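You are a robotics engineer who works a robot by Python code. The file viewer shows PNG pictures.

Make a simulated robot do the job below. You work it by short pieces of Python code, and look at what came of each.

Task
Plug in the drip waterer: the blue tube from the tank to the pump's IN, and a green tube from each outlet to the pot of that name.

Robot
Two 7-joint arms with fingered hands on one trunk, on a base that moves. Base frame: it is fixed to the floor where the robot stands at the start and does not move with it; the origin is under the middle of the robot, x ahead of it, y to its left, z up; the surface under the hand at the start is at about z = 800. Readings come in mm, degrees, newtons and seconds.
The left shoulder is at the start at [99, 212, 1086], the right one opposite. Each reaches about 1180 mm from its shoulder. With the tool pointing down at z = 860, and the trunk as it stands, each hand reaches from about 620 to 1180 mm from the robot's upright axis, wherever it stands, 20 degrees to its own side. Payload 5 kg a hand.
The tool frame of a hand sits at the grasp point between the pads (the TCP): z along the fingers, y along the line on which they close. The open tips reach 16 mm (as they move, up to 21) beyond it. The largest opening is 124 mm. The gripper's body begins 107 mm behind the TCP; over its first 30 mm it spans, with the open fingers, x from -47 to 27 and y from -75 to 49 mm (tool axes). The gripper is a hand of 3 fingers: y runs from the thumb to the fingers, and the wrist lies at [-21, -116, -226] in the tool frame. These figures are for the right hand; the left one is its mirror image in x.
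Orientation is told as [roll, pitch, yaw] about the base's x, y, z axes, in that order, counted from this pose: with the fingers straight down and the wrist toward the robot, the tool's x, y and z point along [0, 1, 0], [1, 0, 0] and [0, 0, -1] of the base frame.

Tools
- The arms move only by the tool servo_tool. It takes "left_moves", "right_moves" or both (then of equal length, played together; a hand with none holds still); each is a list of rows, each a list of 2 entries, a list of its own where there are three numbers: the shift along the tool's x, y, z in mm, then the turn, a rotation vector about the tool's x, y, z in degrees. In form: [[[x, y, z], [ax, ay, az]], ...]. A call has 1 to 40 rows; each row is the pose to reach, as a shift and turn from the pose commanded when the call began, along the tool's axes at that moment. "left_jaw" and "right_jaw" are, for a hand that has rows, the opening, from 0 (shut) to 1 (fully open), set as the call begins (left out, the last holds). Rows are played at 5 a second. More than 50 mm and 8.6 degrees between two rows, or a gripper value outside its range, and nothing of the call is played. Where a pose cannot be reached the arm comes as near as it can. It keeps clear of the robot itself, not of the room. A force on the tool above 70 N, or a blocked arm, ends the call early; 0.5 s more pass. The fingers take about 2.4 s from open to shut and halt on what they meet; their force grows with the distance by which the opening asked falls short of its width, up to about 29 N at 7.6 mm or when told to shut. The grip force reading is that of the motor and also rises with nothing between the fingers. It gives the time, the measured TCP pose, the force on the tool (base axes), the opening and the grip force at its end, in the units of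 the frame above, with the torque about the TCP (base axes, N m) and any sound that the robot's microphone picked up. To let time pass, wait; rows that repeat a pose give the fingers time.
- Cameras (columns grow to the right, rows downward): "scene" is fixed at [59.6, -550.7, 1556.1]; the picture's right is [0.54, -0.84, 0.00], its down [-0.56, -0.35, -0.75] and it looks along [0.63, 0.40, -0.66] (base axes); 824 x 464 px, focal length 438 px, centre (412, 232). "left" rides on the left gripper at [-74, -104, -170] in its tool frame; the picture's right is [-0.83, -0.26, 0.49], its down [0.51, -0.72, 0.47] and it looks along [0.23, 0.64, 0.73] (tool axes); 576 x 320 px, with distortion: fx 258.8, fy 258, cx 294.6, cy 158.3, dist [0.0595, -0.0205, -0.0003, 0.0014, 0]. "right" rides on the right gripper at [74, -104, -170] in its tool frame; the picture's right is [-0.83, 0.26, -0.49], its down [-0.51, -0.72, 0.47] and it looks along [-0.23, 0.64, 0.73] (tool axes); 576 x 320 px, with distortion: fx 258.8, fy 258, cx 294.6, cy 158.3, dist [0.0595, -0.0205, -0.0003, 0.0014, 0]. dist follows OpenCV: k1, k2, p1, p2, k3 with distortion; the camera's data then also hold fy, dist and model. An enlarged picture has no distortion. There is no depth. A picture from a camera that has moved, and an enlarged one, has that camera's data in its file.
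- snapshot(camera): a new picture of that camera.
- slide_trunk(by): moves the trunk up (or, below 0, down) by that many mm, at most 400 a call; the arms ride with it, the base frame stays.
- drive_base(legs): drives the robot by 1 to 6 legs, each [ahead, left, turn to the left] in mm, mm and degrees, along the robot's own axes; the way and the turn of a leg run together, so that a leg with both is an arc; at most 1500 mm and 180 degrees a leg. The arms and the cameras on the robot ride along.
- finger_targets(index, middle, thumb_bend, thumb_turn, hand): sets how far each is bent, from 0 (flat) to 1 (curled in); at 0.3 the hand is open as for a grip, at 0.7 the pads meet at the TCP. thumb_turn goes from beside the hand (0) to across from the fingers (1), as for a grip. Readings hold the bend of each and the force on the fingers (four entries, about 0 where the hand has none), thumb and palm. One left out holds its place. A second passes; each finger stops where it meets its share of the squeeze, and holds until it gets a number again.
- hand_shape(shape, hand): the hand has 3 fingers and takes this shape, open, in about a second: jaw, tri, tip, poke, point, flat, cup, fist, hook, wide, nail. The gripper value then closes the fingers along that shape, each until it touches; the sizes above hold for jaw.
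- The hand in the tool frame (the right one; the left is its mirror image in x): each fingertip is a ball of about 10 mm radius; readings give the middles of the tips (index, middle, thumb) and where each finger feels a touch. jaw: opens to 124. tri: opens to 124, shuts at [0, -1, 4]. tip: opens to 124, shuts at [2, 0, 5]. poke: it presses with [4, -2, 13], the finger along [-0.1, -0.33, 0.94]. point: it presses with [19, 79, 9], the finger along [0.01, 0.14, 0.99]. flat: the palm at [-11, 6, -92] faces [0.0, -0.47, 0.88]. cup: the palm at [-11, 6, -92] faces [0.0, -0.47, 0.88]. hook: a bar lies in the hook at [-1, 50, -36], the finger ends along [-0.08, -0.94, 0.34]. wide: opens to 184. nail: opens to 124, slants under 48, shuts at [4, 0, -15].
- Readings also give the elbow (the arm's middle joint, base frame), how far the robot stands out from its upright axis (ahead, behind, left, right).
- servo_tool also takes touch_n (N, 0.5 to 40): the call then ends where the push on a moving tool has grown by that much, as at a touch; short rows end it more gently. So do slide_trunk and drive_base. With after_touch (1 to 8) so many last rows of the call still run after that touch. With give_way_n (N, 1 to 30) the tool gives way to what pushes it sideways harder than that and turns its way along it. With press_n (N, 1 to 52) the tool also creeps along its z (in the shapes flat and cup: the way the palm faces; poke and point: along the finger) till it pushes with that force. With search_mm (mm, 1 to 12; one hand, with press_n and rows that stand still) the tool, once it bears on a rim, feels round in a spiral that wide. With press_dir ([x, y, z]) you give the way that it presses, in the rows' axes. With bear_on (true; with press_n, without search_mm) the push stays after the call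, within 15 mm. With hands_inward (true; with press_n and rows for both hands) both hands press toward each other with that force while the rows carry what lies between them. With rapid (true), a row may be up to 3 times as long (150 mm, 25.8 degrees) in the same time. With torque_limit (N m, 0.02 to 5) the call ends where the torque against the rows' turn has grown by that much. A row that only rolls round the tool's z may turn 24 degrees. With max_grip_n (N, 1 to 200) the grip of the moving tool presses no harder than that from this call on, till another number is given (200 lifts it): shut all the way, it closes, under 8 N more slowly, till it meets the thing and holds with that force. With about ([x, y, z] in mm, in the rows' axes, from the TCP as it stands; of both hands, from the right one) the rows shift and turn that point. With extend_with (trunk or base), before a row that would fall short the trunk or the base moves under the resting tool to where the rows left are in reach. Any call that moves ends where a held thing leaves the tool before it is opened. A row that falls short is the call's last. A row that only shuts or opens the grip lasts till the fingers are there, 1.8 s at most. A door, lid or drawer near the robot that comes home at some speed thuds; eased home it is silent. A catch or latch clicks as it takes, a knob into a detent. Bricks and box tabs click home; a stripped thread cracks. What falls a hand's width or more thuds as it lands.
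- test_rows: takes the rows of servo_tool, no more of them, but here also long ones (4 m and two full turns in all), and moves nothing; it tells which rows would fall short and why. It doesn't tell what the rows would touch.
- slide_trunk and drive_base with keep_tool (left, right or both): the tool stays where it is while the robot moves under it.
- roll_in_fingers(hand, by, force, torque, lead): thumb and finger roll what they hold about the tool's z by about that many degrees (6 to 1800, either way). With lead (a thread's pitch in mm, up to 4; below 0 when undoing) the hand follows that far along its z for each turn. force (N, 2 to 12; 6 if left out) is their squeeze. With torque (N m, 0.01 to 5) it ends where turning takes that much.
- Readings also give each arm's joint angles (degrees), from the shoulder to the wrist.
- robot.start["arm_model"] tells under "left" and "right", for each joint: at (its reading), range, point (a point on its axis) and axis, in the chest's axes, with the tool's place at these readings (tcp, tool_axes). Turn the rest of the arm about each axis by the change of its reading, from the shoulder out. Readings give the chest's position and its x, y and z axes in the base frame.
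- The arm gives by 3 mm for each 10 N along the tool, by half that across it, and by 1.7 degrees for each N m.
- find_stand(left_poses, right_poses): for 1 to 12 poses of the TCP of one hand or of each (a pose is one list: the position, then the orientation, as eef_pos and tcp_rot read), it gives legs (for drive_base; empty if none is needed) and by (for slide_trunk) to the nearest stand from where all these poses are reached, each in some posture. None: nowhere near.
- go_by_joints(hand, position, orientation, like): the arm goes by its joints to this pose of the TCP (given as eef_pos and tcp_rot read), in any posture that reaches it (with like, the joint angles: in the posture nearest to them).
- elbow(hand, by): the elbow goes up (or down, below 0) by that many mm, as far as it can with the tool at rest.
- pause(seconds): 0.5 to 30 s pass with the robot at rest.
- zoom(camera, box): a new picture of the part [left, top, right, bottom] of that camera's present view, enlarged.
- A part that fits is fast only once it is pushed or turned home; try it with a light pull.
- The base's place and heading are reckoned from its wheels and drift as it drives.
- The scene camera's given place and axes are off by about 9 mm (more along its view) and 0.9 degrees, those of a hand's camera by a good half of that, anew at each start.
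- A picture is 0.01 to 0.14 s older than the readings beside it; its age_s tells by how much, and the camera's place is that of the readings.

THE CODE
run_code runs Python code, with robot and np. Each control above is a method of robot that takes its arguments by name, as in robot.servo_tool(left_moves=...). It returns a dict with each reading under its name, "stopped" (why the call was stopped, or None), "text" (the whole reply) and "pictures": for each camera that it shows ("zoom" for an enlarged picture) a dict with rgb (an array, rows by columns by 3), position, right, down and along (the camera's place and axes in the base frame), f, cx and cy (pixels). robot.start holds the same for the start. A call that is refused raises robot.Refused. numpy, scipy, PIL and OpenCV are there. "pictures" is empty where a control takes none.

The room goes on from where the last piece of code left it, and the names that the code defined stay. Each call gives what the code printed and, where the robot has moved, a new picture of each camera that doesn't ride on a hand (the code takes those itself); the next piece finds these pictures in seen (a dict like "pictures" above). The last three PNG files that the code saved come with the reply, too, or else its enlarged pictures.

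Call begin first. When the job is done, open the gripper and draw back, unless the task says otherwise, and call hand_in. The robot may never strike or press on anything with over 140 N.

Request:
begin()

```text
The code runs in /workdir/runs/start0.
clock: 0.0
left_eef_pos: [824.5, 112.2, 1171.4]
left_tcp_rot: [-0.1, 0.1, 0.0]
left_ft_force: [0.1, 0.2, 0.2]
left_wrist_torque: [0.01, -0.01, -0.01]
left_width: 123.5
left_gripper_force: 0.0
left_shape: jaw
left_bend: [0.3, 0.3, 0.3, 0.97]
left_finger forces: [0.0, 0.0, 0.0, 0.0, 0.1, 0.0]
left_fingertips: [[-9.0, 71.1, 4.1], [15.8, 71.7, 5.4], [-0.1, -72.6, 1.6]]
left_joint angles: [120.1, 23.6, -38.8, 92.5, 47.8, -115.2, 40.8]
left_elbow: [547.6, 381.8, 1067.8]
right_eef_pos: [646.8, -488.2, 1148.2]
right_tcp_rot: [0.0, 0.0, 0.0]
right_ft_force: [-0.4, 0.4, 0.2]
right_wrist_torque: [0.0, 0.02, -0.03]
right_width: 123.5
right_gripper_force: 0.1
right_shape: jaw
right_bend: [0.3, 0.3, 0.3, 0.97]
right_finger forces: [0.0, 0.0, 0.1, 0.1, 0.0, 0.0]
right_fingertips: [[9.0, 70.8, 3.9], [-16.3, 71.8, 4.4], [0.2, -72.0, 2.1]]
right_joint angles: [37.5, 110.0, 19.9, 108.2, 100.7, -68.9, 25.7]
right_elbow: [127.5, -656.4, 1261.3]
trunk travel left (down, up): [-275.0, 288.0]
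robot x, y, heading: [1.6, -3.0, -0.2]
stands out: [920.0, 297.0, 477.0, 747.0]
chest position: [82.9, -0.3, 1099.1]
chest axes: [[0.8074, 0.0, -0.59], [0.0, 1.0, 0.0], [0.59, 0.0, 0.8074]]
at 0 s; pictures: scene
```

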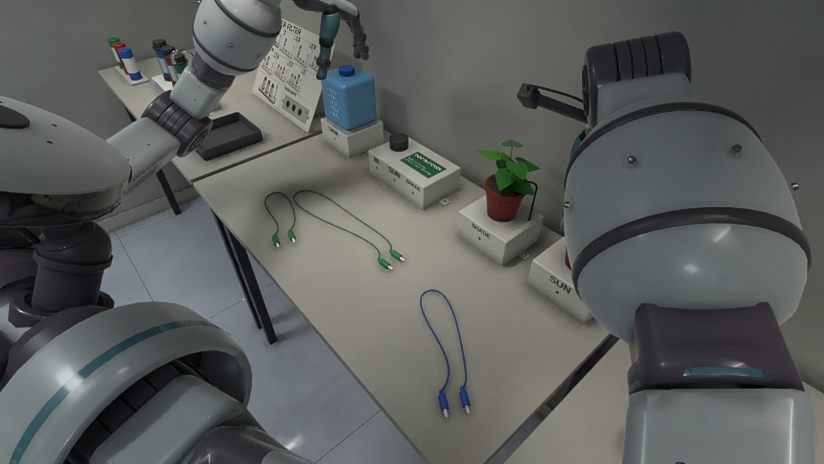

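```python
from PIL import Image
import cv2, json
def save(p,name):
    Image.fromarray(np.asarray(p['rgb']).astype(np.uint8)).save(name)
print(robot.start.keys())
print(robot.start['arm_model'])
r=robot.zoom(camera='scene',box=[300,50,580,300]); save(r['pictures']['zoom'],'z1.png')
print(r['text'])
L=robot.snapshot(camera='left'); save(L['pictures']['left'],'l.png')
R=robot.snapshot(camera='right'); save(R['pictures']['right'],'r.png')
print({k:v for k,v in L['pictures']['left'].items() if k!='rgb'})
print({k:v for k,v in R['pictures']['right'].items() if k!='rgb'})
```

```text
dict_keys(['stopped', 'text', 'clock', 'left_eef_pos', 'left_tcp_rot', 'left_ft_force', 'left_wrist_torque', 'left_width', 'left_gripper_force', 'left_shape', 'left_bend', 'left_finger forces', 'left_fingertips', 'left_joint angles', 'left_elbow', 'right_eef_pos', 'right_tcp_rot', 'right_ft_force', 'right_wrist_torque', 'right_width', 'right_gripper_force', 'right_shape', 'right_bend', 'right_finger forces', 'right_fingertips', 'right_joint angles', 'right_elbow', 'trunk travel left (down, up)', 'robot x, y, heading', 'stands out', 'chest position', 'chest axes', 'pictures', 'arm_model'])
{'left': {'at': [120.08, 23.6, -38.8, 92.52, 47.83, -115.17, 40.79], 'range': [[-66.0, 170.0], [-23.0, 147.0], [-147.0, 147.0], [2.0, 144.0], [-164.0, 164.0], [-115.0, 115.0], [-172.0, 172.0]], 'point': [[20.0, 127.9, 0.0], [20.0, 211.7, 0.0], [133.8, 269.2, 65.9], [393.1, 382.6, 248.5], [391.8, 312.5, 376.3], [329.3, 135.0, 610.3], [381.9, 135.0, 594.4]], 'axis': [[0.0, -1.0, 0.0], [-0.5013, 0.0, 0.8653], [-0.7929, -0.4003, -0.4594], [0.584, -0.7142, -0.3858], [0.2083, 0.5912, -0.7792], [-0.1893, -0.7572, -0.6252], [-0.9571, 0.0, 0.2899]], 'slides': [False, False, False, False, False, False, False], 'tcp': [555.8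, 113.6, 496.5], 'tool_axes': [[0.0, 1.0, -0.0001], [0.8075, 0.0001, 0.5899], [0.5899, 0.0, -0.8075]]}, 'right': {'at': [37.51, 109.95, 19.91, 108.21, 100.71, -68.9, 25.71], 'range': [[-66.0, 170.0], [-23.0, 147.0], [-147.0, 147.0], [2.0, 144.0], [-164.0, 164.0], [-115.0, 115.0], [-172.0, 172.0]], 'point': [[20.0, -128.0, 0.0], [20.0, -211.7, 0.0], [-9.8, -346.6, 38.8], [-59.6, -657.2, 159.2], [22.6, -630.9, 276.7], [199.2, -509.6, 487.0], [251.8, -509.6, 471.1]], 'axis': [[0.0, -1.0, 0.0], [-0.7932, 0.0, -0.6089], [-0.2078, -0.94, 0.2707], [-0.8083, 0.3209, 0.4936], [0.5882, 0.4041, 0.7005], [0.1254, -0.9013, 0.4146], [0.9571, -0.0001, -0.2896]], 'slides': [False, False, False, False, False, False, False], 'tcp': [425.8, -488.2, 373.3], 'tool_axes': [[0.0003, 1.0, 0.0006], [0.8073, -0.0006, 0.5901], [0.5901, 0.0003, -0.8073]]}}
1.86 times; it has an f, cx and cy of its own
{'position': array([ 719.8,   38.7, 1339.6]), 'right': array([-0.2613, -0.8305, -0.4919]), 'down': array([-0.7215,  0.5066, -0.472 ]), 'along': array([ 0.6412,  0.2316, -0.7316]), 'f': 258.8, 'cx': 294.6, 'cy': 158.3, 'fy': 258.0, 'dist': array([ 0.0595, -0.0205, -0.0003,  0.0014,  0.    ]), 'model': 'radial', 'age_s': 0.067}
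{'position': array([ 541.9, -414.7, 1318.3]), 'right': array([ 0.2622, -0.8297,  0.4929]), 'down': array([-0.7223, -0.5074, -0.47  ]), 'along': array([ 0.64  , -0.2328, -0.7323]), 'f': 258.8, 'cx': 294.6, 'cy': 158.3, 'fy': 258.0, 'dist': array([ 0.0595, -0.0205, -0.0003,  0.0014,  0.    ]), 'model': 'radial', 'age_s': 0.07}
at 0 s; pictures: z1.png, l.png, r.png
```

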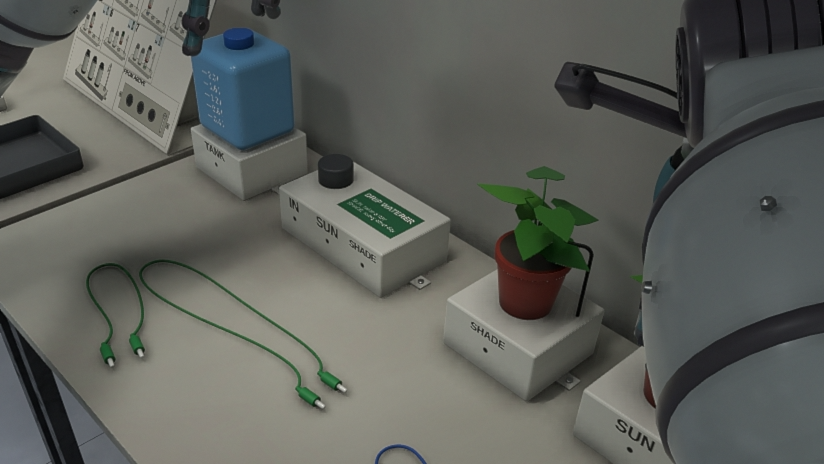

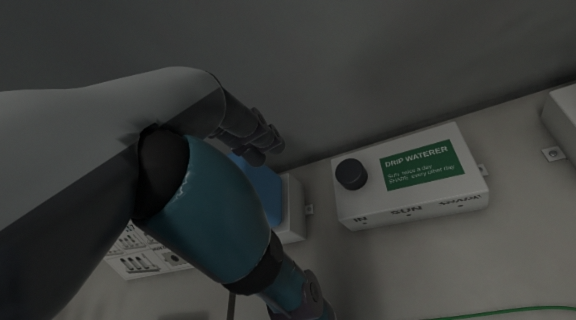

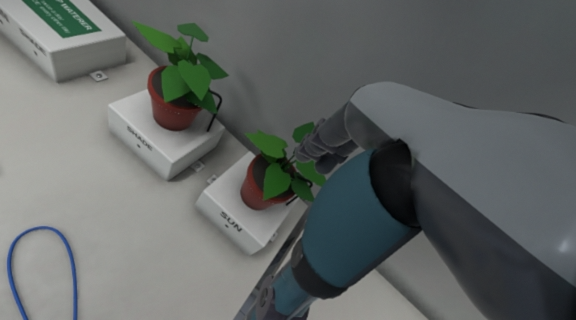

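```python
def ray(p,u,v):
    if 'dist' in p and p.get('dist') is not None and np.any(np.asarray(p['dist'])!=0):
        K=np.array([[p['f'],0,p['cx']],[0,p.get('fy',p['f']),p['cy']],[0,0,1]])
        x,y=cv2.undistortPoints(np.array([[[u,v]]],float),K,np.asarray(p['dist'],float))[0,0]
    else:
        x=(u-p['cx'])/p['f']; y=(v-p['cy'])/p.get('fy',p['f'])
    d=np.asarray(p['along'])+x*np.asarray(p['right'])+y*np.asarray(p['down'])
    return np.asarray(p['position'],float), d/np.linalg.norm(d)
def onz(p,u,v,z):
    o,d=ray(p,u,v); return o+d*(z-o[2])/d[2]
def proj(p,X):
    X=np.asarray(X,float)-np.asarray(p['position'])
    c=np.array([X@p['right'],X@p['down'],X@p['along']])
    x,y=c[0]/c[2],c[1]/c[2]
    if 'dist' in p and p.get('dist') is not None:
        k1,k2,p1,p2,k3=p['dist']; r2=x*x+y*y; s=1+k1*r2+k2*r2*r2+k3*r2**3
        x,y=x*s+2*p1*x*y+p2*(r2+2*x*x), y*s+p1*(r2+2*y*y)+2*p2*x*y
    return np.array([p['cx']+p['f']*x,p['cy']+p.get('fy',p['f'])*y])
def tri(rays):
    A=np.zeros((3,3));b=np.zeros(3)
    for o,d in rays:
        M=np.eye(3)-np.outer(d,d);A+=M;b+=M@o
    X=np.linalg.solve(A,b)
    return X,[float(np.linalg.norm(np.cross(X-o,d))) for o,d in rays]
np.set_printoptions(precision=2,suppress=True)
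def zoom(cam,box,name):
    p=robot.zoom(camera=cam,box=box)['pictures']['zoom']; save(p,name); return p
S0=robot.start['pictures']['scene']
Z1=zoom('scene',[260,200,420,290],'z1.png')
Z2=zoom('scene',[400,360,540,440],'z2.png')
Z3=zoom('scene',[315,110,475,215],'z3.png')
for n,(u,v) in dict(gs1=(277,243),gs2=(293,238),gl1=(386,265),gl2=(398,257),b1=(444,405),b2=(465,402)).items(): print(n,onz(S0,u,v,805))
print({k:v for k,v in Z1.items() if k!='rgb'})
```

```text
gs1 [560.1 170.9 805. ]
gs2 [595.53 150.16 805.  ]
gl1 [ 644.23 -105.33  805.  ]
gl2 [ 682.16 -114.41  805.  ]
b1 [ 413.67 -393.47  805.  ]
b2 [ 438.88 -422.61  805.  ]
{'position': array([  59.6, -550.7, 1556.1]), 'right': array([ 0.54, -0.84,  0.  ]), 'down': array([-0.56, -0.35, -0.75]), 'along': array([ 0.63,  0.4 , -0.66]), 'f': 2255.3, 'cx': 782.8, 'cy': 165.1, 'age_s': 0.061}
at 0 s; pictures: z1.png, z2.png, z3.png
```

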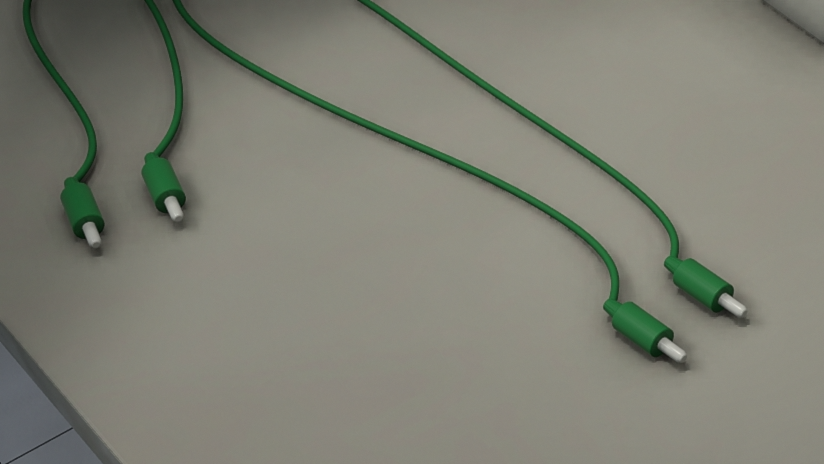

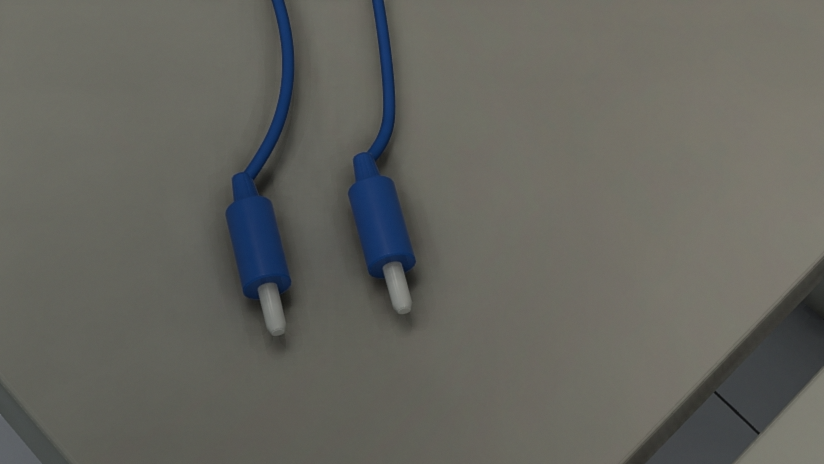

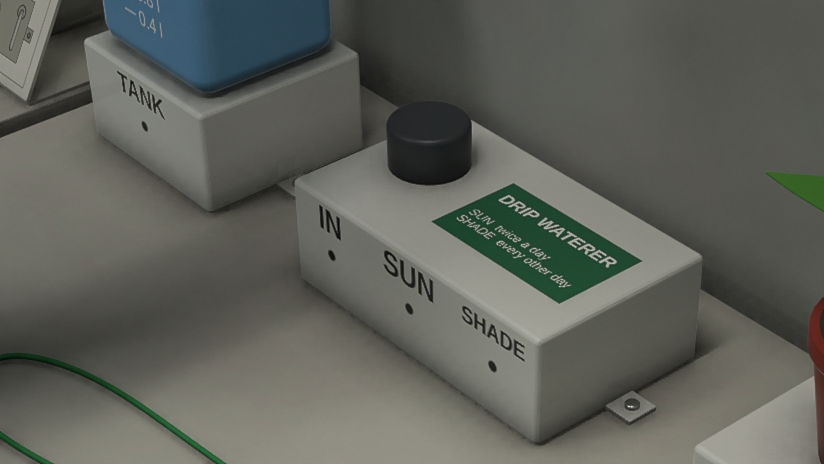

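```python
np.set_printoptions(precision=3,suppress=True)
print(S0['right'],S0['down'],S0['along'])
for n,(u,v) in dict(tankFL=(98,137),tankFR=(211,212),tankBR=(362,148),pumpFL=(302,279),pumpFR=(538,445),pumpBR=(696,358)).items(): print(n,onz(Z3,u,v,800))
def onplane(p,u,v,P,n):
    o,d=ray(p,u,v); n=np.asarray(n,float); return o+d*((np.asarray(P)-o)@n)/(d@n)
def face(p,a,b,pts):
    A=onz(p,*a,800);B=onz(p,*b,800);t=(B-A)/np.linalg.norm(B-A);n=np.array([-t[1],t[0],0])
    print('normal (in)',n,np.degrees(np.arctan2(n[1],n[0])))
    for k,q in pts.items(): print(k,onplane(p,*q,A,n))
face(Z3,(98,137),(211,212),dict(tank=(144.5,126),top=(205,118)))
face(Z3,(302,279),(538,445),dict(IN=(332,255.5),SUN=(409,309),SHADE=(492.5,366.5),top=(540,342)))
for n,pts in dict(gs1=[(74,183),(90,226),(95,246)],gs2=[(153,157),(171,202),(177,219)],gl1=[(609,305),(661,344),(684,358)],gl2=[(669,262),(722,299),(744,314)]).items():
    print(n,[onz(Z1,*q,808) for q in pts])
for n,pts in dict(b1=[(241,176),(267,286),(277,333)],b2=[(362,156),(392,265),(404,311)]).items():
    print(n,[onz(Z2,*q,808) for q in pts])
Z4=zoom('scene',[440,190,620,330],'z1.png')
Z5=zoom('scene',[180,150,620,464],'z2.png')
Z6=zoom('right',[80,60,330,280],'z3.png')
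```

```text
[ 0.537 -0.844  0.   ] [-0.558 -0.355 -0.75 ] [ 0.633  0.402 -0.661]
tankFL [1017.864  414.933  800.   ]
tankFR [979.498 273.332 800.   ]
tankBR [1113.688  233.193  800.   ]
pumpFL [944.869 165.098 800.   ]
pumpFR [875.    -69.886 800.   ]
pumpBR [1009.595 -110.157  800.   ]
normal (in) [ 0.965 -0.262  0.   ] -15.1599551676861
tank [999.496 347.14  838.728]
top [978.07  268.061 879.081]
normal (in) [ 0.959 -0.285  0.   ] -16.55914391256722
IN [934.176 129.135 837.783]
SUN [910.859  50.714 836.994]
SHADE [887.358 -28.322 836.598]
top [875.074 -69.638 878.636]
gs1 [array([574.875, 194.398, 808.   ]), array([556.567, 164.776, 808.   ]), array([547.68, 152.41, 808.  ])]
gs2 [array([610.288, 175.26 , 808.   ]), array([590.447, 143.796, 808.   ]), array([582.969, 132.599, 808.   ])]
gl1 [array([647.945, -80.08 , 808.   ]), array([ 640.185, -115.102,  808.   ]), array([ 638.53 , -129.039,  808.   ])]
gl2 [array([686.943, -87.29 , 808.   ]), array([ 679.669, -122.547,  808.   ]), array([ 676.921, -136.695,  808.   ])]
b1 [array([ 433.311, -374.966,  808.   ]), array([ 406.254, -399.492,  808.   ]), array([ 395.062, -409.194,  808.   ])]
b2 [array([ 459.876, -404.039,  808.   ]), array([ 432.698, -428.622,  808.   ]), array([ 421.661, -438.339,  808.   ])]
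at 0 s; pictures: z1.png, z2.png, z3.png
```

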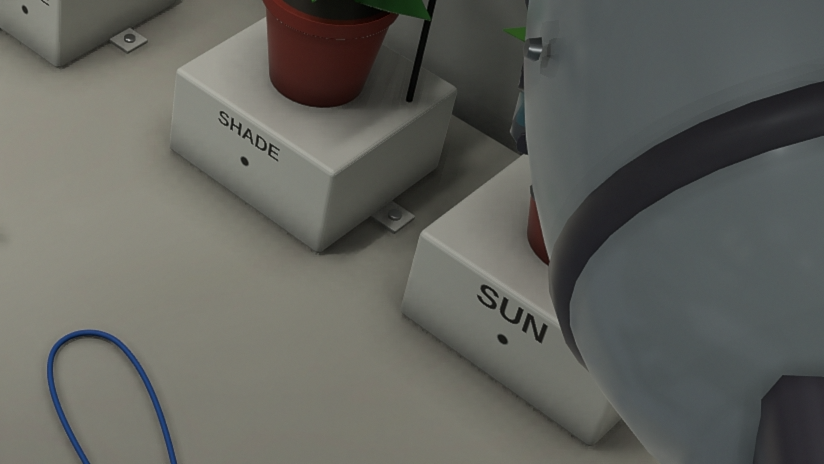

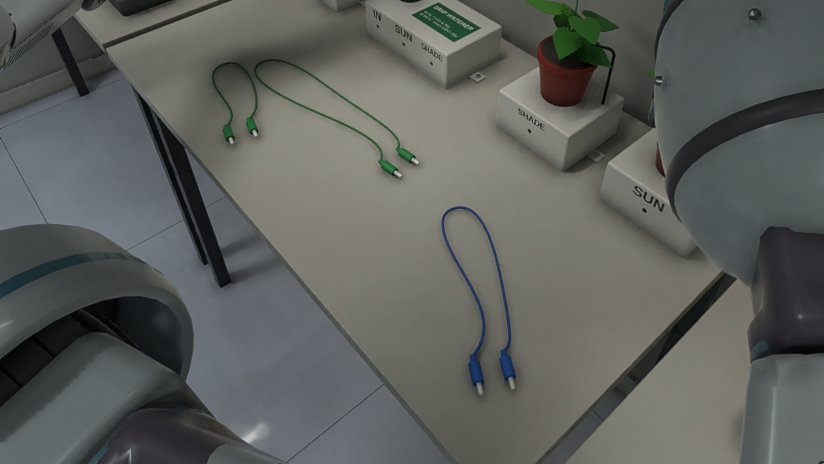

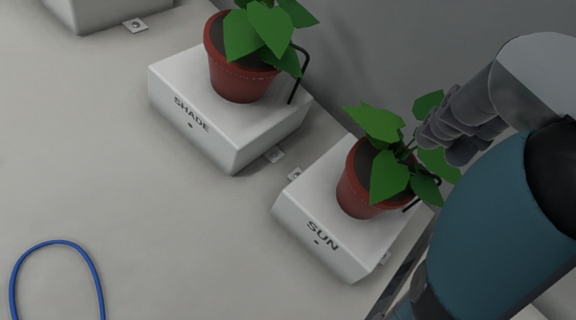

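```python
face(Z4,(170,149),(319,253),dict(SHADEpot=(244.5,161),top=(331,176)))
face(Z4,(402,313),(593,446),dict(SUNpot=(502.5,339.5),top=(420,235)))
print('table edge',[onz(Z5,*q,800) for q in [(104,50),(300,283),(455,462),(540,462),(720,275)]])
def plen(p,pts,z=802):
    P=np.array([onz(p,*q,z) for q in pts]); return np.linalg.norm(np.diff(P,axis=0),axis=1).sum(),P
print(plen(Z5,[(227,126),(232,116),(228,102),(217,88),(212,75),(218,66),(232,62),(245,68),(253,82),(257,100),(255,112),(250,118)]))
print(plen(Z5,[(381,161),(381,152),(372,141),(345,124),(310,108),(280,94),(262,82),(255,70),(262,61),(277,59),(300,68),(335,90),(370,114),(392,132),(399,144),(398,150)]))
print(plen(Z5,[(474,354),(483,337),(483,315),(470,285),(452,252),(443,228),(446,213),(459,207),(474,213),(488,235),(500,275),(508,315),(509,340),(504,351)]))
st=robot.start
print(st['text'])
```

```text
normal (in) [ 0.96 -0.28  0.  ] -16.26457306613105
SHADEpot [ 815.233 -265.289  837.143]
top [ 794.257 -337.188  874.322]
normal (in) [ 0.961 -0.278  0.   ] -16.132730079132163
SUNpot [ 750.706 -481.553  835.638]
top [ 771.396 -410.024  875.428]
table edge [array([613.477, 580.421, 800.   ]), array([ 403.073, -120.766,  800.   ]), array([ 317.11 , -420.122,  800.   ]), array([ 367.557, -499.449,  800.   ]), array([ 726.672, -605.191,  800.   ])]
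(np.float64(414.9308403878844), array([[580.268, 200.03 , 802.   ],
       [604.167, 212.114, 802.   ],
       [628.322, 246.687, 802.   ],
       [646.708, 294.109, 802.   ],
       [670.024, 331.977, 802.   ],
       [696.756, 343.741, 802.   ],
       [720.892, 330.306, 802.   ],
       [720.272, 294.645, 802.   ],
       [696.211, 250.213, 802.   ],
       [660.906, 206.116, 802.   ],
       [634.142, 185.339, 802.   ],
       [617.382, 181.26 , 802.   ]]))
(np.float64(797.8514833268592), array([[654.339, -77.464, 802.   ],
       [671.634, -65.044, 802.   ],
       [685.264, -36.42 , 802.   ],
       [695.043,  29.341, 802.   ],
       [695.514, 109.487, 802.   ],
       [696.568, 182.509, 802.   ],
       [705.346, 235.848, 802.   ],
       [725.953, 273.687, 802.   ],
       [754.989, 282.877, 802.   ],
       [775.844, 262.535, 802.   ],
       [777.608, 204.484, 802.   ],
       [760.449, 104.105, 802.   ],
       [740.212,   8.329, 802.   ],
       [722.187, -52.116, 802.   ],
       [703.809, -79.418, 802.   ],
       [690.846, -86.29 , 802.   ]]))
(np.float64(523.6332495922828), array([[ 439.141, -375.051,  802.   ],
       [ 465.648, -373.248,  802.   ],
       [ 493.482, -357.871,  802.   ],
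       [ 524.575, -320.402,  802.   ],
       [ 559.003, -271.011,  802.   ],
       [ 589.405, -237.191,  802.   ],
       [ 616.548, -225.854,  802.   ],
       [ 637.45 , -236.423,  802.   ],
       [ 639.35 , -261.71 ,  802.   ],
       [ 613.717, -299.82 ,  802.   ],
       [ 561.079, -347.427,  802.   ],
       [ 511.125, -385.614,  802.   ],
       [ 479.741, -403.218,  802.   ],
       [ 462.886, -404.85 ,  802.   ]]))
clock: 0.0
left_eef_pos: [824.5, 112.2, 1171.4]
left_tcp_rot: [-0.1, 0.1, 0.0]
left_ft_force: [0.1, 0.2, 0.2]
left_wrist_torque: [0.01, -0.01, -0.01]
left_width: 123.5
left_gripper_force: 0.0
left_shape: jaw
left_bend: [0.3, 0.3, 0.3, 0.97]
left_finger forces: [0.0, 0.0, 0.0, 0.0, 0.1, 0.0]
left_fingertips: [[-9.0, 71.1, 4.1], [15.8, 71.7, 5.4], [-0.1, -72.6, 1.6]]
left_joint angles: [120.1, 23.6, -38.8, 92.5, 47.8, -115.2, 40.8]
left_elbow: [547.6, 381.8, 1067.8]
right_eef_pos: [646.8, -488.2, 1148.2]
right_tcp_rot: [0.0, 0.0, 0.0]
right_ft_force: [-0.4, 0.4, 0.2]
right_wrist_torque: [0.0, 0.02, -0.03]
right_width: 123.5
right_gripper_force: 0.1
right_shape: jaw
right_bend: [0.3, 0.3, 0.3, 0.97]
right_finger forces: [0.0, 0.0, 0.1, 0.1, 0.0, 0.0]
right_fingertips: [[9.0, 70.8, 3.9], [-16.3, 71.8, 4.4], [0.2, -72.0, 2.1]]
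right_joint angles: [37.5, 110.0, 19.9, 108.2, 100.7, -68.9, 25.7]
right_elbow: [127.5, -656.4, 1261.3]
trunk travel left (down, up): [-275.0, 288.0]
robot x, y, heading: [1.6, -3.0, -0.2]
stands out: [920.0, 297.0, 477.0, 747.0]
chest position: [82.9, -0.3, 1099.1]
chest axes: [[0.8074, 0.0, -0.59], [0.0, 1.0, 0.0], [0.59, 0.0, 0.8074]]
at 0 s; pictures: none, as the robot has not moved
```

```python
from scipy.spatial.transform import Rotation as Rot
R0=np.array([[0,1,0],[1,0,0],[0,0,-1.]]).T
def rpy2R(a): return Rot.from_euler('xyz',a,degrees=True).as_matrix()@R0
def R2rpy(R): return Rot.from_matrix(R@R0.T).as_euler('xyz',degrees=True)
last=dict(robot.start)
def upd(r):
    for k,v in r.items():
        if k!='pictures': last[k]=v
    return r
def pose(h): return np.array(last[h+'_eef_pos'],float), rpy2R(last[h+'_tcp_rot'])
def brief(h='right'):
    print('t',last['clock'],h,last[h+'_eef_pos'],last[h+'_tcp_rot'],'F',last[h+'_ft_force'],'w',last[h+'_width'],'g',last[h+'_gripper_force'],'stop',last['stopped'])
def rows_to(h,wps,step=40,astep=7):
    p0,Ra=pose(h); rows=[]; pc,Rc=p0,Ra
    for p,R in wps:
        p=pc if p is None else np.asarray(p,float); R=Rc if R is None else R
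        rv=Rot.from_matrix(Rc.T@R).as_rotvec()
        n=max(1,int(np.ceil(max(np.linalg.norm(p-pc)/step,np.degrees(np.linalg.norm(rv))/astep))))
        for i in range(1,n+1):
            s=i/n; pi=pc+(p-pc)*s; Ri=Rc@Rot.from_rotvec(rv*s).as_matrix()
            rows.append([(Ra.T@(pi-p0)).tolist(),np.degrees(Rot.from_matrix(Ra.T@Ri).as_rotvec()).tolist()])
        pc,Rc=p,R
    return rows
def move(h,wps,step=40,astep=7,jaw=None,hold=0,**kw):
    rows=rows_to(h,wps,step,astep); rows+= [rows[-1]]*hold
    assert len(rows)<=40,len(rows)
    a={h+'_moves':rows}
    if jaw is not None: a[h+'_jaw']=jaw
    r=upd(robot.servo_tool(**a,**kw)); brief(h); return r
def test(h,wps,step=60,astep=12):
    r=robot.test_rows(**{h+'_moves':rows_to(h,wps,step,astep)}); print(r['text']); return r
def jaw(h,v,n=1,**kw):
    r=upd(robot.servo_tool(**{h+'_moves':[[[0,0,0],[0,0,0]]]*n,h+'_jaw':v},**kw)); brief(h); return r
def snap(cam,name=None):
    p=robot.snapshot(camera=cam)['pictures'][cam]
    if name: save(p,name)
    return p
ims=[]
for sh in ['jaw','tri','tip','nail']:
    upd(robot.hand_shape(shape=sh,hand='right'))
    for v in [0.13]:
        jaw('right',v,2)
        print(sh,v,last['right_fingertips'],last['right_bend'])
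        ims.append(snap('right')['rgb'])
Image.fromarray(np.vstack([np.hstack(ims[:2]),np.hstack(ims[2:])]).astype(np.uint8)).save('shapes.png')
print(last['text'])
```

```text
t 3.6 right [646.8, -488.2, 1148.2] [0.0, 0.0, 0.0] F [0.1, 0.4, -0.2] w 14.2 g 0.1 stop None
jaw 0.13 [[8.1, 17.9, 5.0], [-14.6, 16.9, 5.0], [-0.2, -18.8, 4.3]] [0.65, 0.65, 0.65, 1.0]
t 7.5 right [646.8, -488.2, 1148.2] [0.0, 0.0, 0.0] F [-0.7, -0.2, 0.1] w 14.1 g 0.0 stop None
tri 0.13 [[12.2, 16.8, 5.0], [-11.9, 17.9, 4.8], [-0.2, -18.3, 3.4]] [0.65, 0.65, 0.65, 1.0]
t 11.2 right [646.8, -488.2, 1148.2] [0.0, 0.0, 0.0] F [0.7, 0.4, -0.4] w 13.7 g 0.1 stop None
tip 0.13 [[1.5, 16.7, 5.0], [-13.3, -4.4, -56.7], [-0.4, -17.9, 4.4]] [0.64, 0.93, 0.66, 1.0]
t 15.3 right [646.8, -488.2, 1148.2] [0.0, 0.0, 0.0] F [0.7, -0.1, 0.0] w 15.7 g 0.0 stop None
nail 0.13 [[5.1, 18.2, -13.6], [-13.1, -3.9, -56.1], [3.2, -19.2, -16.2]] [0.73, 0.93, 0.5, 1.0]
clock: 15.3
left_eef_pos: [824.5, 112.2, 1171.4]
left_tcp_rot: [-0.1, 0.1, 0.0]
left_ft_force: [-0.6, 0.1, 1.0]
left_mean force: [-0.04, -0.08, 0.01]
left_wrist_torque: [-0.01, -0.02, -0.02]
left_width: 123.5
left_gripper_force: 0.2
left_shape: jaw
left_bend: [0.3, 0.3, 0.3, 0.97]
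left_finger forces: [0.0, 0.1, 0.1, 0.0, 0.1, 0.1]
left_fingertips: [[-9.0, 71.1, 4.1], [15.8, 71.7, 5.4], [-0.1, -72.6, 1.6]]
left_joint angles: [120.1, 23.6, -38.8, 92.5, 47.8, -115.2, 40.8]
left_elbow: [547.6, 381.8, 1067.8]
right_eef_pos: [646.8, -488.2, 1148.2]
right_tcp_rot: [0.0, 0.0, 0.0]
right_ft_force: [0.7, -0.1, 0.0]
right_mean force: [-0.08, -0.04, 0.1]
right_wrist_torque: [-0.05, 0.0, -0.01]
right_width: 15.7
right_gripper_force: 0.0
right_shape: nail
right_bend: [0.73, 0.93, 0.5, 1.0]
right_finger forces: [0.1, 0.0, 0.0, 0.0, 0.1, 0.1]
right_fingertips: [[5.1, 18.2, -13.6], [-13.1, -3.9, -56.1], [3.2, -19.2, -16.2]]
right_joint angles: [37.5, 110.0, 19.9, 108.2, 100.7, -68.9, 25.7]
right_elbow: [127.5, -656.4, 1261.3]
right joints allow a turn about the tool's z of: [160.0, -160.0]
trunk travel left (down, up): [-275.0, 288.0]
robot x, y, heading: [1.6, -3.0, -0.2]
stands out: [920.0, 297.0, 477.0, 747.0]
chest position: [82.9, -0.3, 1099.1]
chest axes: [[0.8074, 0.0, -0.59], [0.0, 1.0, 0.0], [0.59, 0.0, 0.8074]]
at 15 s; pictures: scene, shapes.png
```

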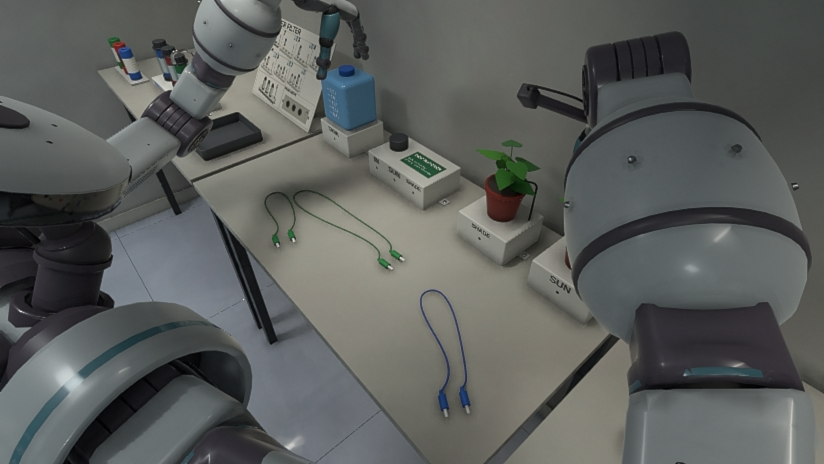

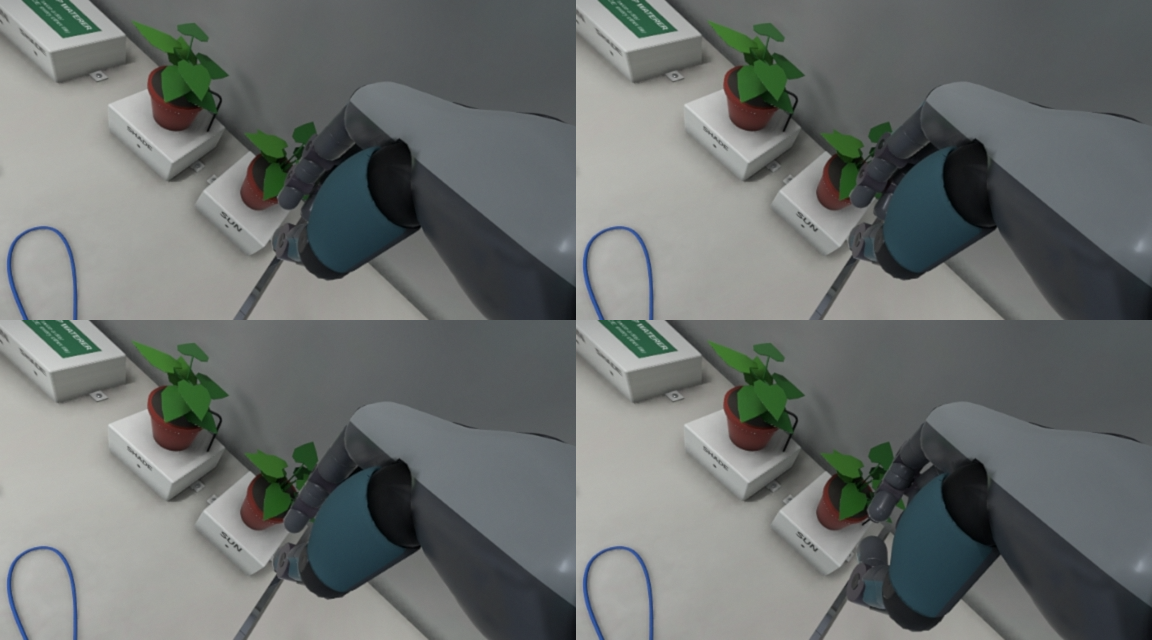

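```python
TH=np.radians(-16.2)
U=np.array([np.cos(TH),np.sin(TH),0]);V=np.array([-np.sin(TH),np.cos(TH),0]);Zv=np.array([0,0,1.])
def uv(u,v,z): return U*u+V*v+Zv*z
def touv(X): return np.array([X@U,X@V,X[2]])
def Rplug(head,alpha,sign=-1):
    d=np.array([np.cos(np.radians(head)),np.sin(np.radians(head)),0]);a=np.radians(alpha)
    z=np.sin(a)*d-np.cos(a)*Zv; x=sign*(np.cos(a)*d+np.sin(a)*Zv); y=np.cross(z,x)
    return np.array([x,y,z]).T
socks=dict(TANK=613,IN=385,SUN=304,SHADE=221,SHADEpot=-26,SUNpot=-252)
plugs=dict(gs1=(565.7,179.6,-123),gs2=(600.4,159.5,-123),gl1=(644,-97.6,-101),gl2=(683.3,-105,-101),b1=(419.8,-387,-138),b2=(446.3,-416.3,-138))
def P6(p,R): return list(map(float,p))+list(map(float,R2rpy(R)))
for al in [0,25]:
  for sg in [-1,1]:
    print('== alpha',al,'sign',sg)
    for k,v in socks.items():
        r=robot.find_stand(right_poses=[P6(uv(840,v,842),Rplug(-16.2,al,sg)),P6(uv(790,v,842),Rplug(-16.2,al,sg))])
        print(k,{a:b for a,b in r.items() if a in('legs','by')})
    for k,(x,y,hd) in plugs.items():
        r=robot.find_stand(right_poses=[P6([x,y,814],Rplug(hd,al,sg))])
        print(k,{a:b for a,b in r.items() if a in('legs','by')})
print(r)
```

```text
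== alpha 0 sign -1
TANK {'legs': [[225.0, 75.0, 0.0]], 'by': 0.0}
IN {'legs': [[75.0, 75.0, 0.0]], 'by': 0.0}
SUN {'legs': [[75.0, 0.0, 0.0]], 'by': 0.0}
SHADE {'legs': [], 'by': -100.0}
SHADEpot {'legs': [], 'by': 0.0}
SUNpot {'legs': [], 'by': 0.0}
gs1 {'legs': [], 'by': 0.0}
gs2 {'legs': [], 'by': 0.0}
gl1 {'legs': [], 'by': 0.0}
gl2 {'legs': [], 'by': 0.0}
b1 {'legs': [], 'by': 200.0}
b2 {'legs': [[-75.0, 0.0, 0.0]], 'by': 0.0}
== alpha 0 sign 1
TANK {'legs': [[300.0, 225.0, 0.0]], 'by': 0.0}
IN {'legs': [[225.0, 75.0, 0.0]], 'by': 0.0}
SUN {'legs': [[150.0, 75.0, 0.0]], 'by': 0.0}
SHADE {'legs': [[75.0, 75.0, 0.0]], 'by': 0.0}
SHADEpot {'legs': [], 'by': 0.0}
SUNpot {'legs': [], 'by': 0.0}
gs1 {'legs': [], 'by': 0.0}
gs2 {'legs': [], 'by': 0.0}
gl1 {'legs': [], 'by': 0.0}
gl2 {'legs': [], 'by': 0.0}
b1 {'legs': [], 'by': 0.0}
b2 {'legs': [], 'by': 0.0}
== alpha 25 sign -1
TANK {'legs': [[150.0, 75.0, 0.0]], 'by': 0.0}
IN {'legs': [[0.0, 75.0, 0.0]], 'by': 0.0}
SUN {'legs': [], 'by': 0.0}
SHADE {'legs': [], 'by': 0.0}
SHADEpot {'legs': [], 'by': 0.0}
SUNpot {'legs': [], 'by': 0.0}
gs1 {'legs': [], 'by': 100.0}
gs2 {'legs': [], 'by': 100.0}
gl1 {'legs': [], 'by': 0.0}
gl2 {'legs': [], 'by': 0.0}
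b1 {'legs': [], 'by': 100.0}
b2 {'legs': [], 'by': 100.0}
== alpha 25 sign 1
TANK {'legs': [[225.0, 300.0, 0.0]], 'by': 0.0}
IN {'legs': [[150.0, 75.0, 0.0]], 'by': 0.0}
SUN {'legs': [[75.0, 75.0, 0.0]], 'by': 0.0}
SHADE {'legs': [[75.0, 0.0, 0.0]], 'by': 0.0}
SHADEpot {'legs': [], 'by': 0.0}
SUNpot {'legs': [], 'by': 0.0}
gs1 {'legs': [[75.0, 0.0, 0.0]], 'by': 0.0}
gs2 {'legs': [[75.0, 0.0, 0.0]], 'by': 0.0}
gl1 {'legs': [], 'by': 0.0}
gl2 {'legs': [], 'by': -100.0}
b1 {'legs': [], 'by': 0.0}
b2 {'legs': [], 'by': 0.0}
{'stopped': None, 'text': 'legs: []\nby: 0.0', 'legs': [], 'by': 0.0, 'pictures': {}}
at 15 s; pictures: scene
```

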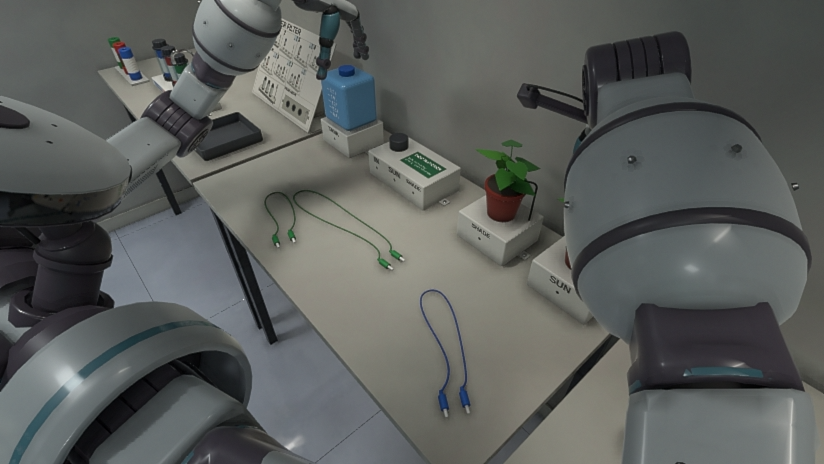

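```python
upd(robot.hand_shape(shape='tip',hand='right')); jaw('right',0.3)
upd(robot.hand_shape(shape='tip',hand='left')); jaw('left',0.1)
test('left',[([700,300,1000],rpy2R([0,-10,0]))])
test('right',[([600,-300,1000],rpy2R([0,-10,-10]))])
move('left',[([700,250,1150],None),([700,300,1000],rpy2R([0,-10,0]))])
move('right',[([600,-350,1140],None),([600,-300,1000],rpy2R([0,-10,-10]))])
a=snap('left','l.png');b=snap('right','r.png')
```

```text
t 18.4 right [646.8, -488.2, 1148.2] [0.0, 0.0, 0.0] F [0.4, 0.5, 0.4] w 37.5 g 0.0 stop None
t 22.5 left [824.5, 112.2, 1171.4] [-0.1, 0.1, 0.0] F [-0.2, 0.4, -0.4] w 11.7 g 0.0 stop None
every row is in reach
left fingertips at the last pose, as now bent (base frame): [[717.0, 299.0, 998.0], [686.0, 315.0, 1055.0], [684.0, 302.0, 993.0]]
every row is in reach
right fingertips at the last pose, as now bent (base frame): [[628.0, -304.0, 1000.0], [584.0, -310.0, 1055.0], [572.0, -295.0, 991.0]]
t 24.9 left [700.5, 302.4, 1000.5] [0.0, -10.2, 0.0] F [-1.5, 0.2, 0.2] w 11.1 g 0.1 stop None
t 26.9 right [601.0, -300.0, 999.9] [-0.1, -10.0, -10.4] F [0.9, 0.6, 0.2] w 37.9 g 0.0 stop None
at 27 s; pictures: scene, l.png, r.png
```

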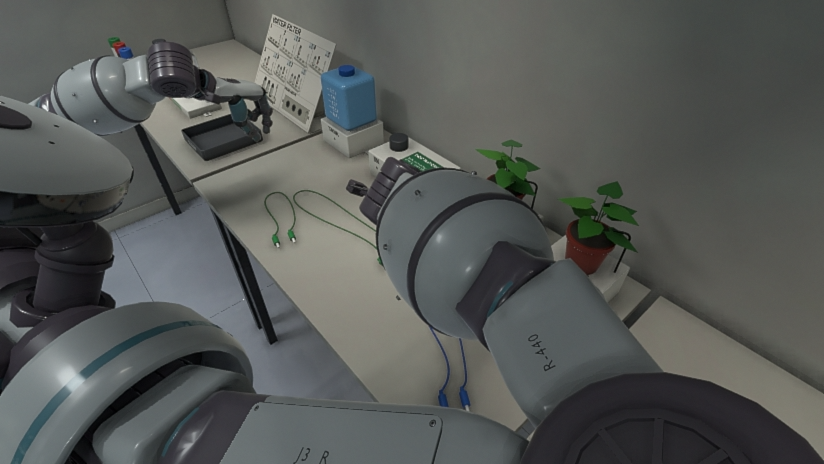

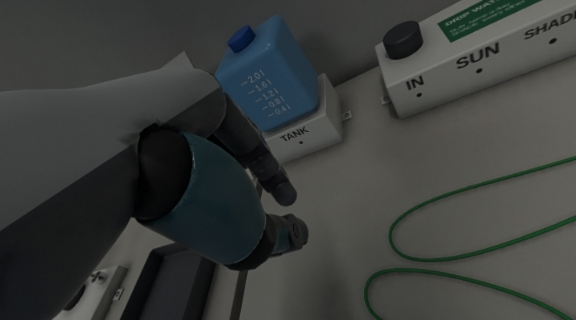

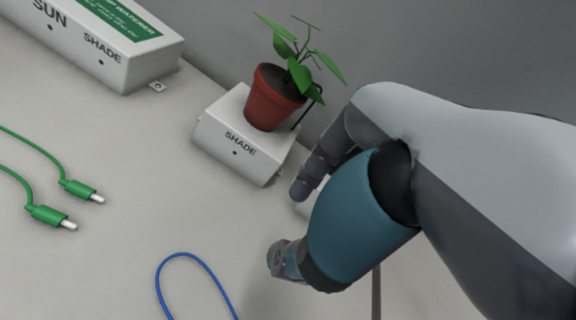

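```python
LM=dict(TANK=np.array([999.5,347.1,838.7]),IN=np.array([934.2,129.1,837.8]),SUN=np.array([910.9,50.7,837]),SHADE=np.array([887.4,-28.3,836.6]),SHADEpot=np.array([815.2,-265.3,837.1]),SUNpot=np.array([750.7,-481.6,835.6]))
CAL={c:np.zeros(6) for c in ['left','right','scene']}
def corr(p,cam,cal=None):
    c=CAL[cam] if cal is None else cal
    C=np.array([p['right'],p['down'],p['along']],float).T
    q=dict(p); q['position']=np.asarray(p['position'],float)+C@c[:3]
    C2=C@Rot.from_rotvec(np.radians(c[3:])).as_matrix()
    q['right'],q['down'],q['along']=C2.T
    return q
SZ=dict(left=(576,320),right=(576,320),scene=(824,464))
def zoom_at(cam,X,full=None,k=6,name=None):
    if full is None: full=snap(cam)
    q=corr(full,cam)
    if (np.asarray(X)-q['position'])@q['along']<30: return None
    u,v=proj(q,X); W,H=SZ[cam]
    if not(4<u<W-4 and 4<v<H-4): return None
    w,h=W/k,H/k
    l=min(max(u-w/2,0),W-w); t=min(max(v-h/2,0),H-h)
    p=robot.zoom(camera=cam,box=[int(l),int(t),int(l+w),int(t+h)])['pictures']['zoom']
    if name: save(p,name)
    return p
def find_hole(p,cam,X,tol=18):
    q=corr(p,cam); u,v=proj(q,X); dist=np.linalg.norm(X-q['position']); s=p['f']/((X-q['position'])@q['along'])
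    g=cv2.GaussianBlur(np.asarray(p['rgb']).astype(np.float32).mean(2),(0,0),1.2)
    k=int(s*14)|1
    bg=cv2.morphologyEx(g,cv2.MORPH_CLOSE,cv2.getStructuringElement(cv2.MORPH_ELLIPSE,(k,k)))
    m=(g<0.62*bg).astype(np.uint8)
    n,lab,stt,cen=cv2.connectedComponentsWithStats(m)
    cosv=abs((X-q['position'])@U)/dist
    best=None
    for i in range(1,n):
        A=stt[i,4]/s/s/cosv
        if not(18<A<75): continue
        ys,xs=np.nonzero(lab==i); cov=np.cov(xs,ys); ell=4*np.pi*np.sqrt(max(np.linalg.det(cov),1e-9))
        if stt[i,4]/ell<0.95: continue
        ev=np.linalg.eigvalsh(cov); maj=4*np.sqrt(ev[1])/s
        if maj>11: continue
        e=np.hypot(cen[i][0]-u,cen[i][1]-v)/s
        if e<tol and (best is None or e<best[0]): best=(e,cen[i]+0.5,A,maj)
    return best
OBS=[]
def thumb(p,c,r=60):
    im=np.asarray(p['rgb']).astype(np.uint8).copy(); im=np.clip(im*(130/max(im.mean(),1)),0,255).astype(np.uint8)
    cv2.circle(im,(int(c[0]),int(c[1])),2,(255,0,0),-1)
    im=cv2.copyMakeBorder(im,r,r,r,r,cv2.BORDER_CONSTANT)
    x,y=int(np.clip(c[0],0,im.shape[1]-2*r)),int(np.clip(c[1],0,im.shape[0]-2*r)); return im[y:y+2*r,x:x+2*r]
TH_=[]
def observe(cam,names=None,tol=18):
    full=snap(cam); out={}
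    for n in (names or LM):
        X=LM[n]
        p=zoom_at(cam,X,full)
        if p is None: continue
        b=find_hole(p,cam,X,tol)
        if b is None: print(cam,n,'none'); continue
        print(cam,n,'off %.1f area %.0f maj %.1f'%(b[0],b[2],b[3]))
        o=(cam,n,{k:v for k,v in p.items() if k!='rgb'},b[1]); OBS.append(o); out[n]=o; TH_.append(thumb(p,b[1]))
    return out
def sheet(name='sheet.png',n=10):
    global TH_
    T=TH_+[np.zeros_like(TH_[0])]*((-len(TH_))%n)
    Image.fromarray(np.vstack([np.hstack(T[i:i+n]) for i in range(0,len(T),n)])).save(name); TH_=[]
observe('left');observe('right');observe('scene');sheet()
```

```text
left TANK none
left IN none
left SUN none
left SHADE none
right SUN off 17.4 area 22 maj 7.1
right SHADE none
right SHADEpot none
right SUNpot none
scene TANK off 0.1 area 41 maj 7.6
scene IN off 0.4 area 42 maj 7.7
scene SUN none
scene SHADE none
scene SHADEpot none
scene SUNpot none
at 27 s; pictures: sheet.png
```

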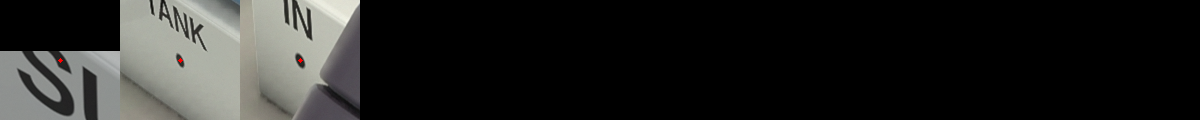

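```python
OBS=[o for o in OBS if o[0]=='scene']
for n,px in dict(TANK=(301,142),IN=(419,94.5),SUN=(479,70.5),SHADE=(553,41.5)).items(): print(n,proj(a,LM[n]),px)
for n,px in dict(SUN=(50,27),SHADE=(101,62),SHADEpot=(234.5,152.5)).items(): print(n,proj(b,LM[n]),px)
print(tri([ray(a,479,70.5),ray(b,50,27)]),tri([ray(a,553,41.5),ray(b,101,62)]))
p=zoom_at('left',LM['IN'],name='z1.png');print({k:v for k,v in p.items() if k!='rgb'})
p=zoom_at('right',LM['SHADEpot'],name='z2.png')
```

```text
TANK [290.099 145.089] (301, 142)
IN [402.291 101.553] (419, 94.5)
SUN [457.973  80.05 ] (479, 70.5)
SHADE [526.462  53.385] (553, 41.5)
SUN [44.431 11.927] (50, 27)
SHADE [96.767 48.209] (101, 62)
SHADEpot [232.919 142.208] (234.5, 152.5)
(array([891.009,  29.559, 840.622]), [7.258209997405849, 7.258209997405729]) (array([866.248, -46.847, 841.952]), [7.234167857824187, 7.234167857824144])
{'position': array([ 566.3,  225.8, 1149.4]), 'right': array([-0.171, -0.83 , -0.531]), 'down': array([-0.629,  0.507, -0.59 ]), 'along': array([ 0.758,  0.234, -0.609]), 'f': 1533.4, 'cx': -337.1, 'cy': 496.1, 'age_s': 0.081}
at 27 s; pictures: z1.png, z2.png
```

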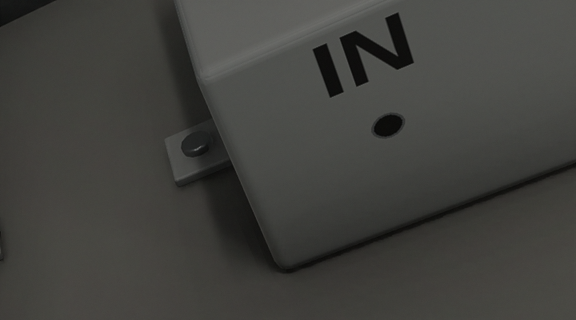

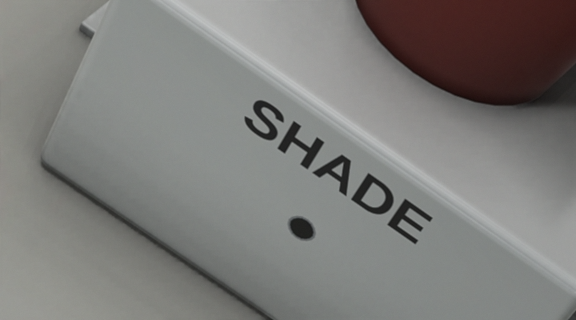

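```python
for n in LM: LM[n]=LM[n]+np.array([-20,-20,2])
observe('left',tol=20);observe('right',tol=20)
def both(lp,rp,step=45,astep=7):
    a_=rows_to('left',lp,step,astep); b_=rows_to('right',rp,step,astep); n=max(len(a_),len(b_))
    a_+=[a_[-1]]*(n-len(a_)); b_+=[b_[-1]]*(n-len(b_))
    r=upd(robot.servo_tool(left_moves=a_,right_moves=b_)); brief('left');brief('right'); return r
PL=[([720,330,930],[0,-25,-20]),([760,280,960],[0,-5,-50]),([700,420,950],[-10,-20,10])]
PR=[([650,-300,940],[0,-25,10]),([700,-330,960],[10,-5,40]),([620,-440,950],[0,-15,-25])]
for l,r in zip(PL,PR):
    test('left',[(l[0],rpy2R(l[1]))]);test('right',[(r[0],rpy2R(r[1]))])
sheet()
```

```text
left TANK off 6.5 area 48 maj 7.7
left IN off 7.3 area 53 maj 8.8
left SUN off 8.6 area 59 maj 9.7
left SHADE off 9.7 area 68 maj 11.0
right SUN off 6.1 area 61 maj 9.6
right SHADE off 6.5 area 55 maj 8.9
right SHADEpot off 13.2 area 45 maj 7.6
right SUNpot none
every row is in reach
left fingertips at the last pose, as now bent (base frame): [[735.0, 321.0, 932.0], [698.0, 351.0, 980.0], [707.0, 335.0, 919.0]]
every row is in reach
right fingertips at the last pose, as now bent (base frame): [[676.0, -294.0, 947.0], [625.0, -318.0, 989.0], [624.0, -304.0, 924.0]]
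every row is in reach
left fingertips at the last pose, as now bent (base frame): [[768.0, 265.0, 957.0], [764.0, 295.0, 1017.0], [749.0, 293.0, 955.0]]
every row is in reach
right fingertips at the last pose, as now bent (base frame): [[720.0, -310.0, 958.0], [708.0, -352.0, 1012.0], [677.0, -348.0, 953.0]]
every row is in reach
left fingertips at the last pose, as now bent (base frame): [[717.0, 419.0, 952.0], [674.0, 438.0, 1000.0], [686.0, 417.0, 941.0]]
every row is in reach
right fingertips at the last pose, as now bent (base frame): [[646.0, -451.0, 952.0], [598.0, -444.0, 1003.0], [595.0, -428.0, 938.0]]
at 27 s; pictures: scene, sheet.png
```

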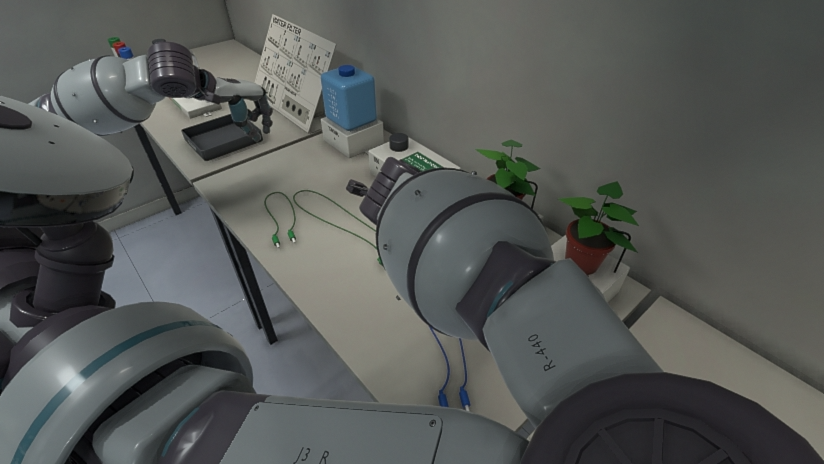

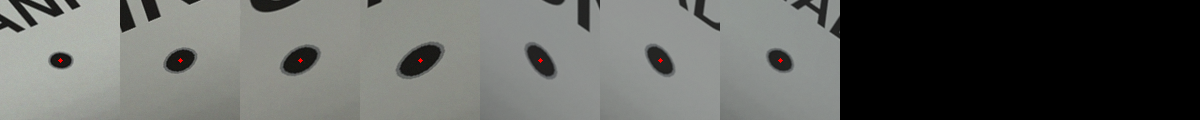

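```python
import inspect
def find_hole(p,cam,X,tol=18):
    q=corr(p,cam); u,v=proj(q,X); dist=np.linalg.norm(X-q['position']); dep=((X-q['position'])@q['along']); s=p['f']/dep; co=dep/dist
    g=cv2.GaussianBlur(np.asarray(p['rgb']).astype(np.float32).mean(2),(0,0),1.2)
    k=int(s*14/co)|1
    bg=cv2.morphologyEx(g,cv2.MORPH_CLOSE,cv2.getStructuringElement(cv2.MORPH_RECT,(k,k)))
    m=(g<0.62*bg).astype(np.uint8)
    n,lab,stt,cen=cv2.connectedComponentsWithStats(m)
    cosv=abs((X-q['position'])@U)/dist
    best=None
    for i in range(1,n):
        A=stt[i,4]/s/s/cosv*co
        if not(28<A<70): continue
        x,y,w,h=stt[i,:4]
        if x==0 or y==0 or x+w>=g.shape[1] or y+h>=g.shape[0]: continue
        ys,xs=np.nonzero(lab==i); cov=np.cov(xs,ys); ell=4*np.pi*np.sqrt(max(np.linalg.det(cov),1e-9))
        if stt[i,4]/ell<0.98: continue
        ev=np.linalg.eigvalsh(cov); maj=4*np.sqrt(ev[1])/s
        if maj>11/co: continue
        e=np.hypot(cen[i][0]-u,cen[i][1]-v)/s
        if e<tol and (best is None or e<best[0]): best=(e,cen[i]+0.5,A,maj)
    return best
PR=[([630,-300,940],[0,-25,10]),([650,-330,960],[10,-5,40]),([570,-480,950],[0,-15,-30])]
for l,r in zip(PL,PR):
    both([(l[0],rpy2R(l[1]))],[(r[0],rpy2R(r[1]))])
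    observe('left',tol=22);observe('right',tol=22)
sheet()
a=snap('left','l.png');b=snap('right','r.png')
```

```text
t 28.3 left [720.5, 330.1, 930.0] [0.2, -25.0, -20.0] F [0.0, 0.9, -0.2] w 11.1 g 0.0 stop None
t 28.3 right [629.1, -298.2, 939.8] [-0.3, -25.0, 10.5] F [-0.5, 0.6, -0.4] w 37.9 g 0.1 stop None
left TANK none
left IN off 6.1 area 47 maj 8.2
left SUN off 8.0 area 46 maj 8.6
left SHADE off 10.1 area 46 maj 9.1
right IN off 14.9 area 41 maj 7.7
right SUN off 11.9 area 42 maj 7.7
right SHADE off 9.9 area 42 maj 7.5
right SHADEpot off 12.1 area 42 maj 7.4
right SUNpot off 18.8 area 43 maj 8.2
t 30.2 left [759.0, 281.2, 960.6] [-0.2, -5.0, -50.0] F [0.1, 0.7, -0.3] w 11.1 g 0.1 stop None
t 30.2 right [650.2, -330.8, 960.7] [10.1, -5.2, 39.9] F [-0.5, 0.3, -0.5] w 37.9 g 0.1 stop None
left TANK none
left IN off 8.8 area 48 maj 7.7
left SUN off 10.3 area 48 maj 8.0
left SHADE off 12.0 area 48 maj 8.2
right IN off 15.5 area 35 maj 7.3
right SUN off 11.8 area 37 maj 7.3
right SHADE off 8.4 area 38 maj 7.4
right SHADEpot off 4.6 area 31 maj 6.5
t 33.0 left [700.1, 418.6, 949.5] [-10.0, -20.1, 9.6] F [1.0, 0.4, 0.1] w 11.1 g 0.0 stop None
t 33.0 right [570.2, -482.0, 949.4] [0.5, -14.9, -30.0] F [-0.1, -0.3, 0.1] w 37.9 g 0.1 stop None
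left TANK off 9.2 area 48 maj 8.1
left IN off 9.0 area 47 maj 10.5
right SHADE none
right SHADEpot off 14.6 area 44 maj 10.3
right SUNpot off 21.2 area 46 maj 7.9
at 33 s; pictures: scene, sheet.png, l.png, r.png
```

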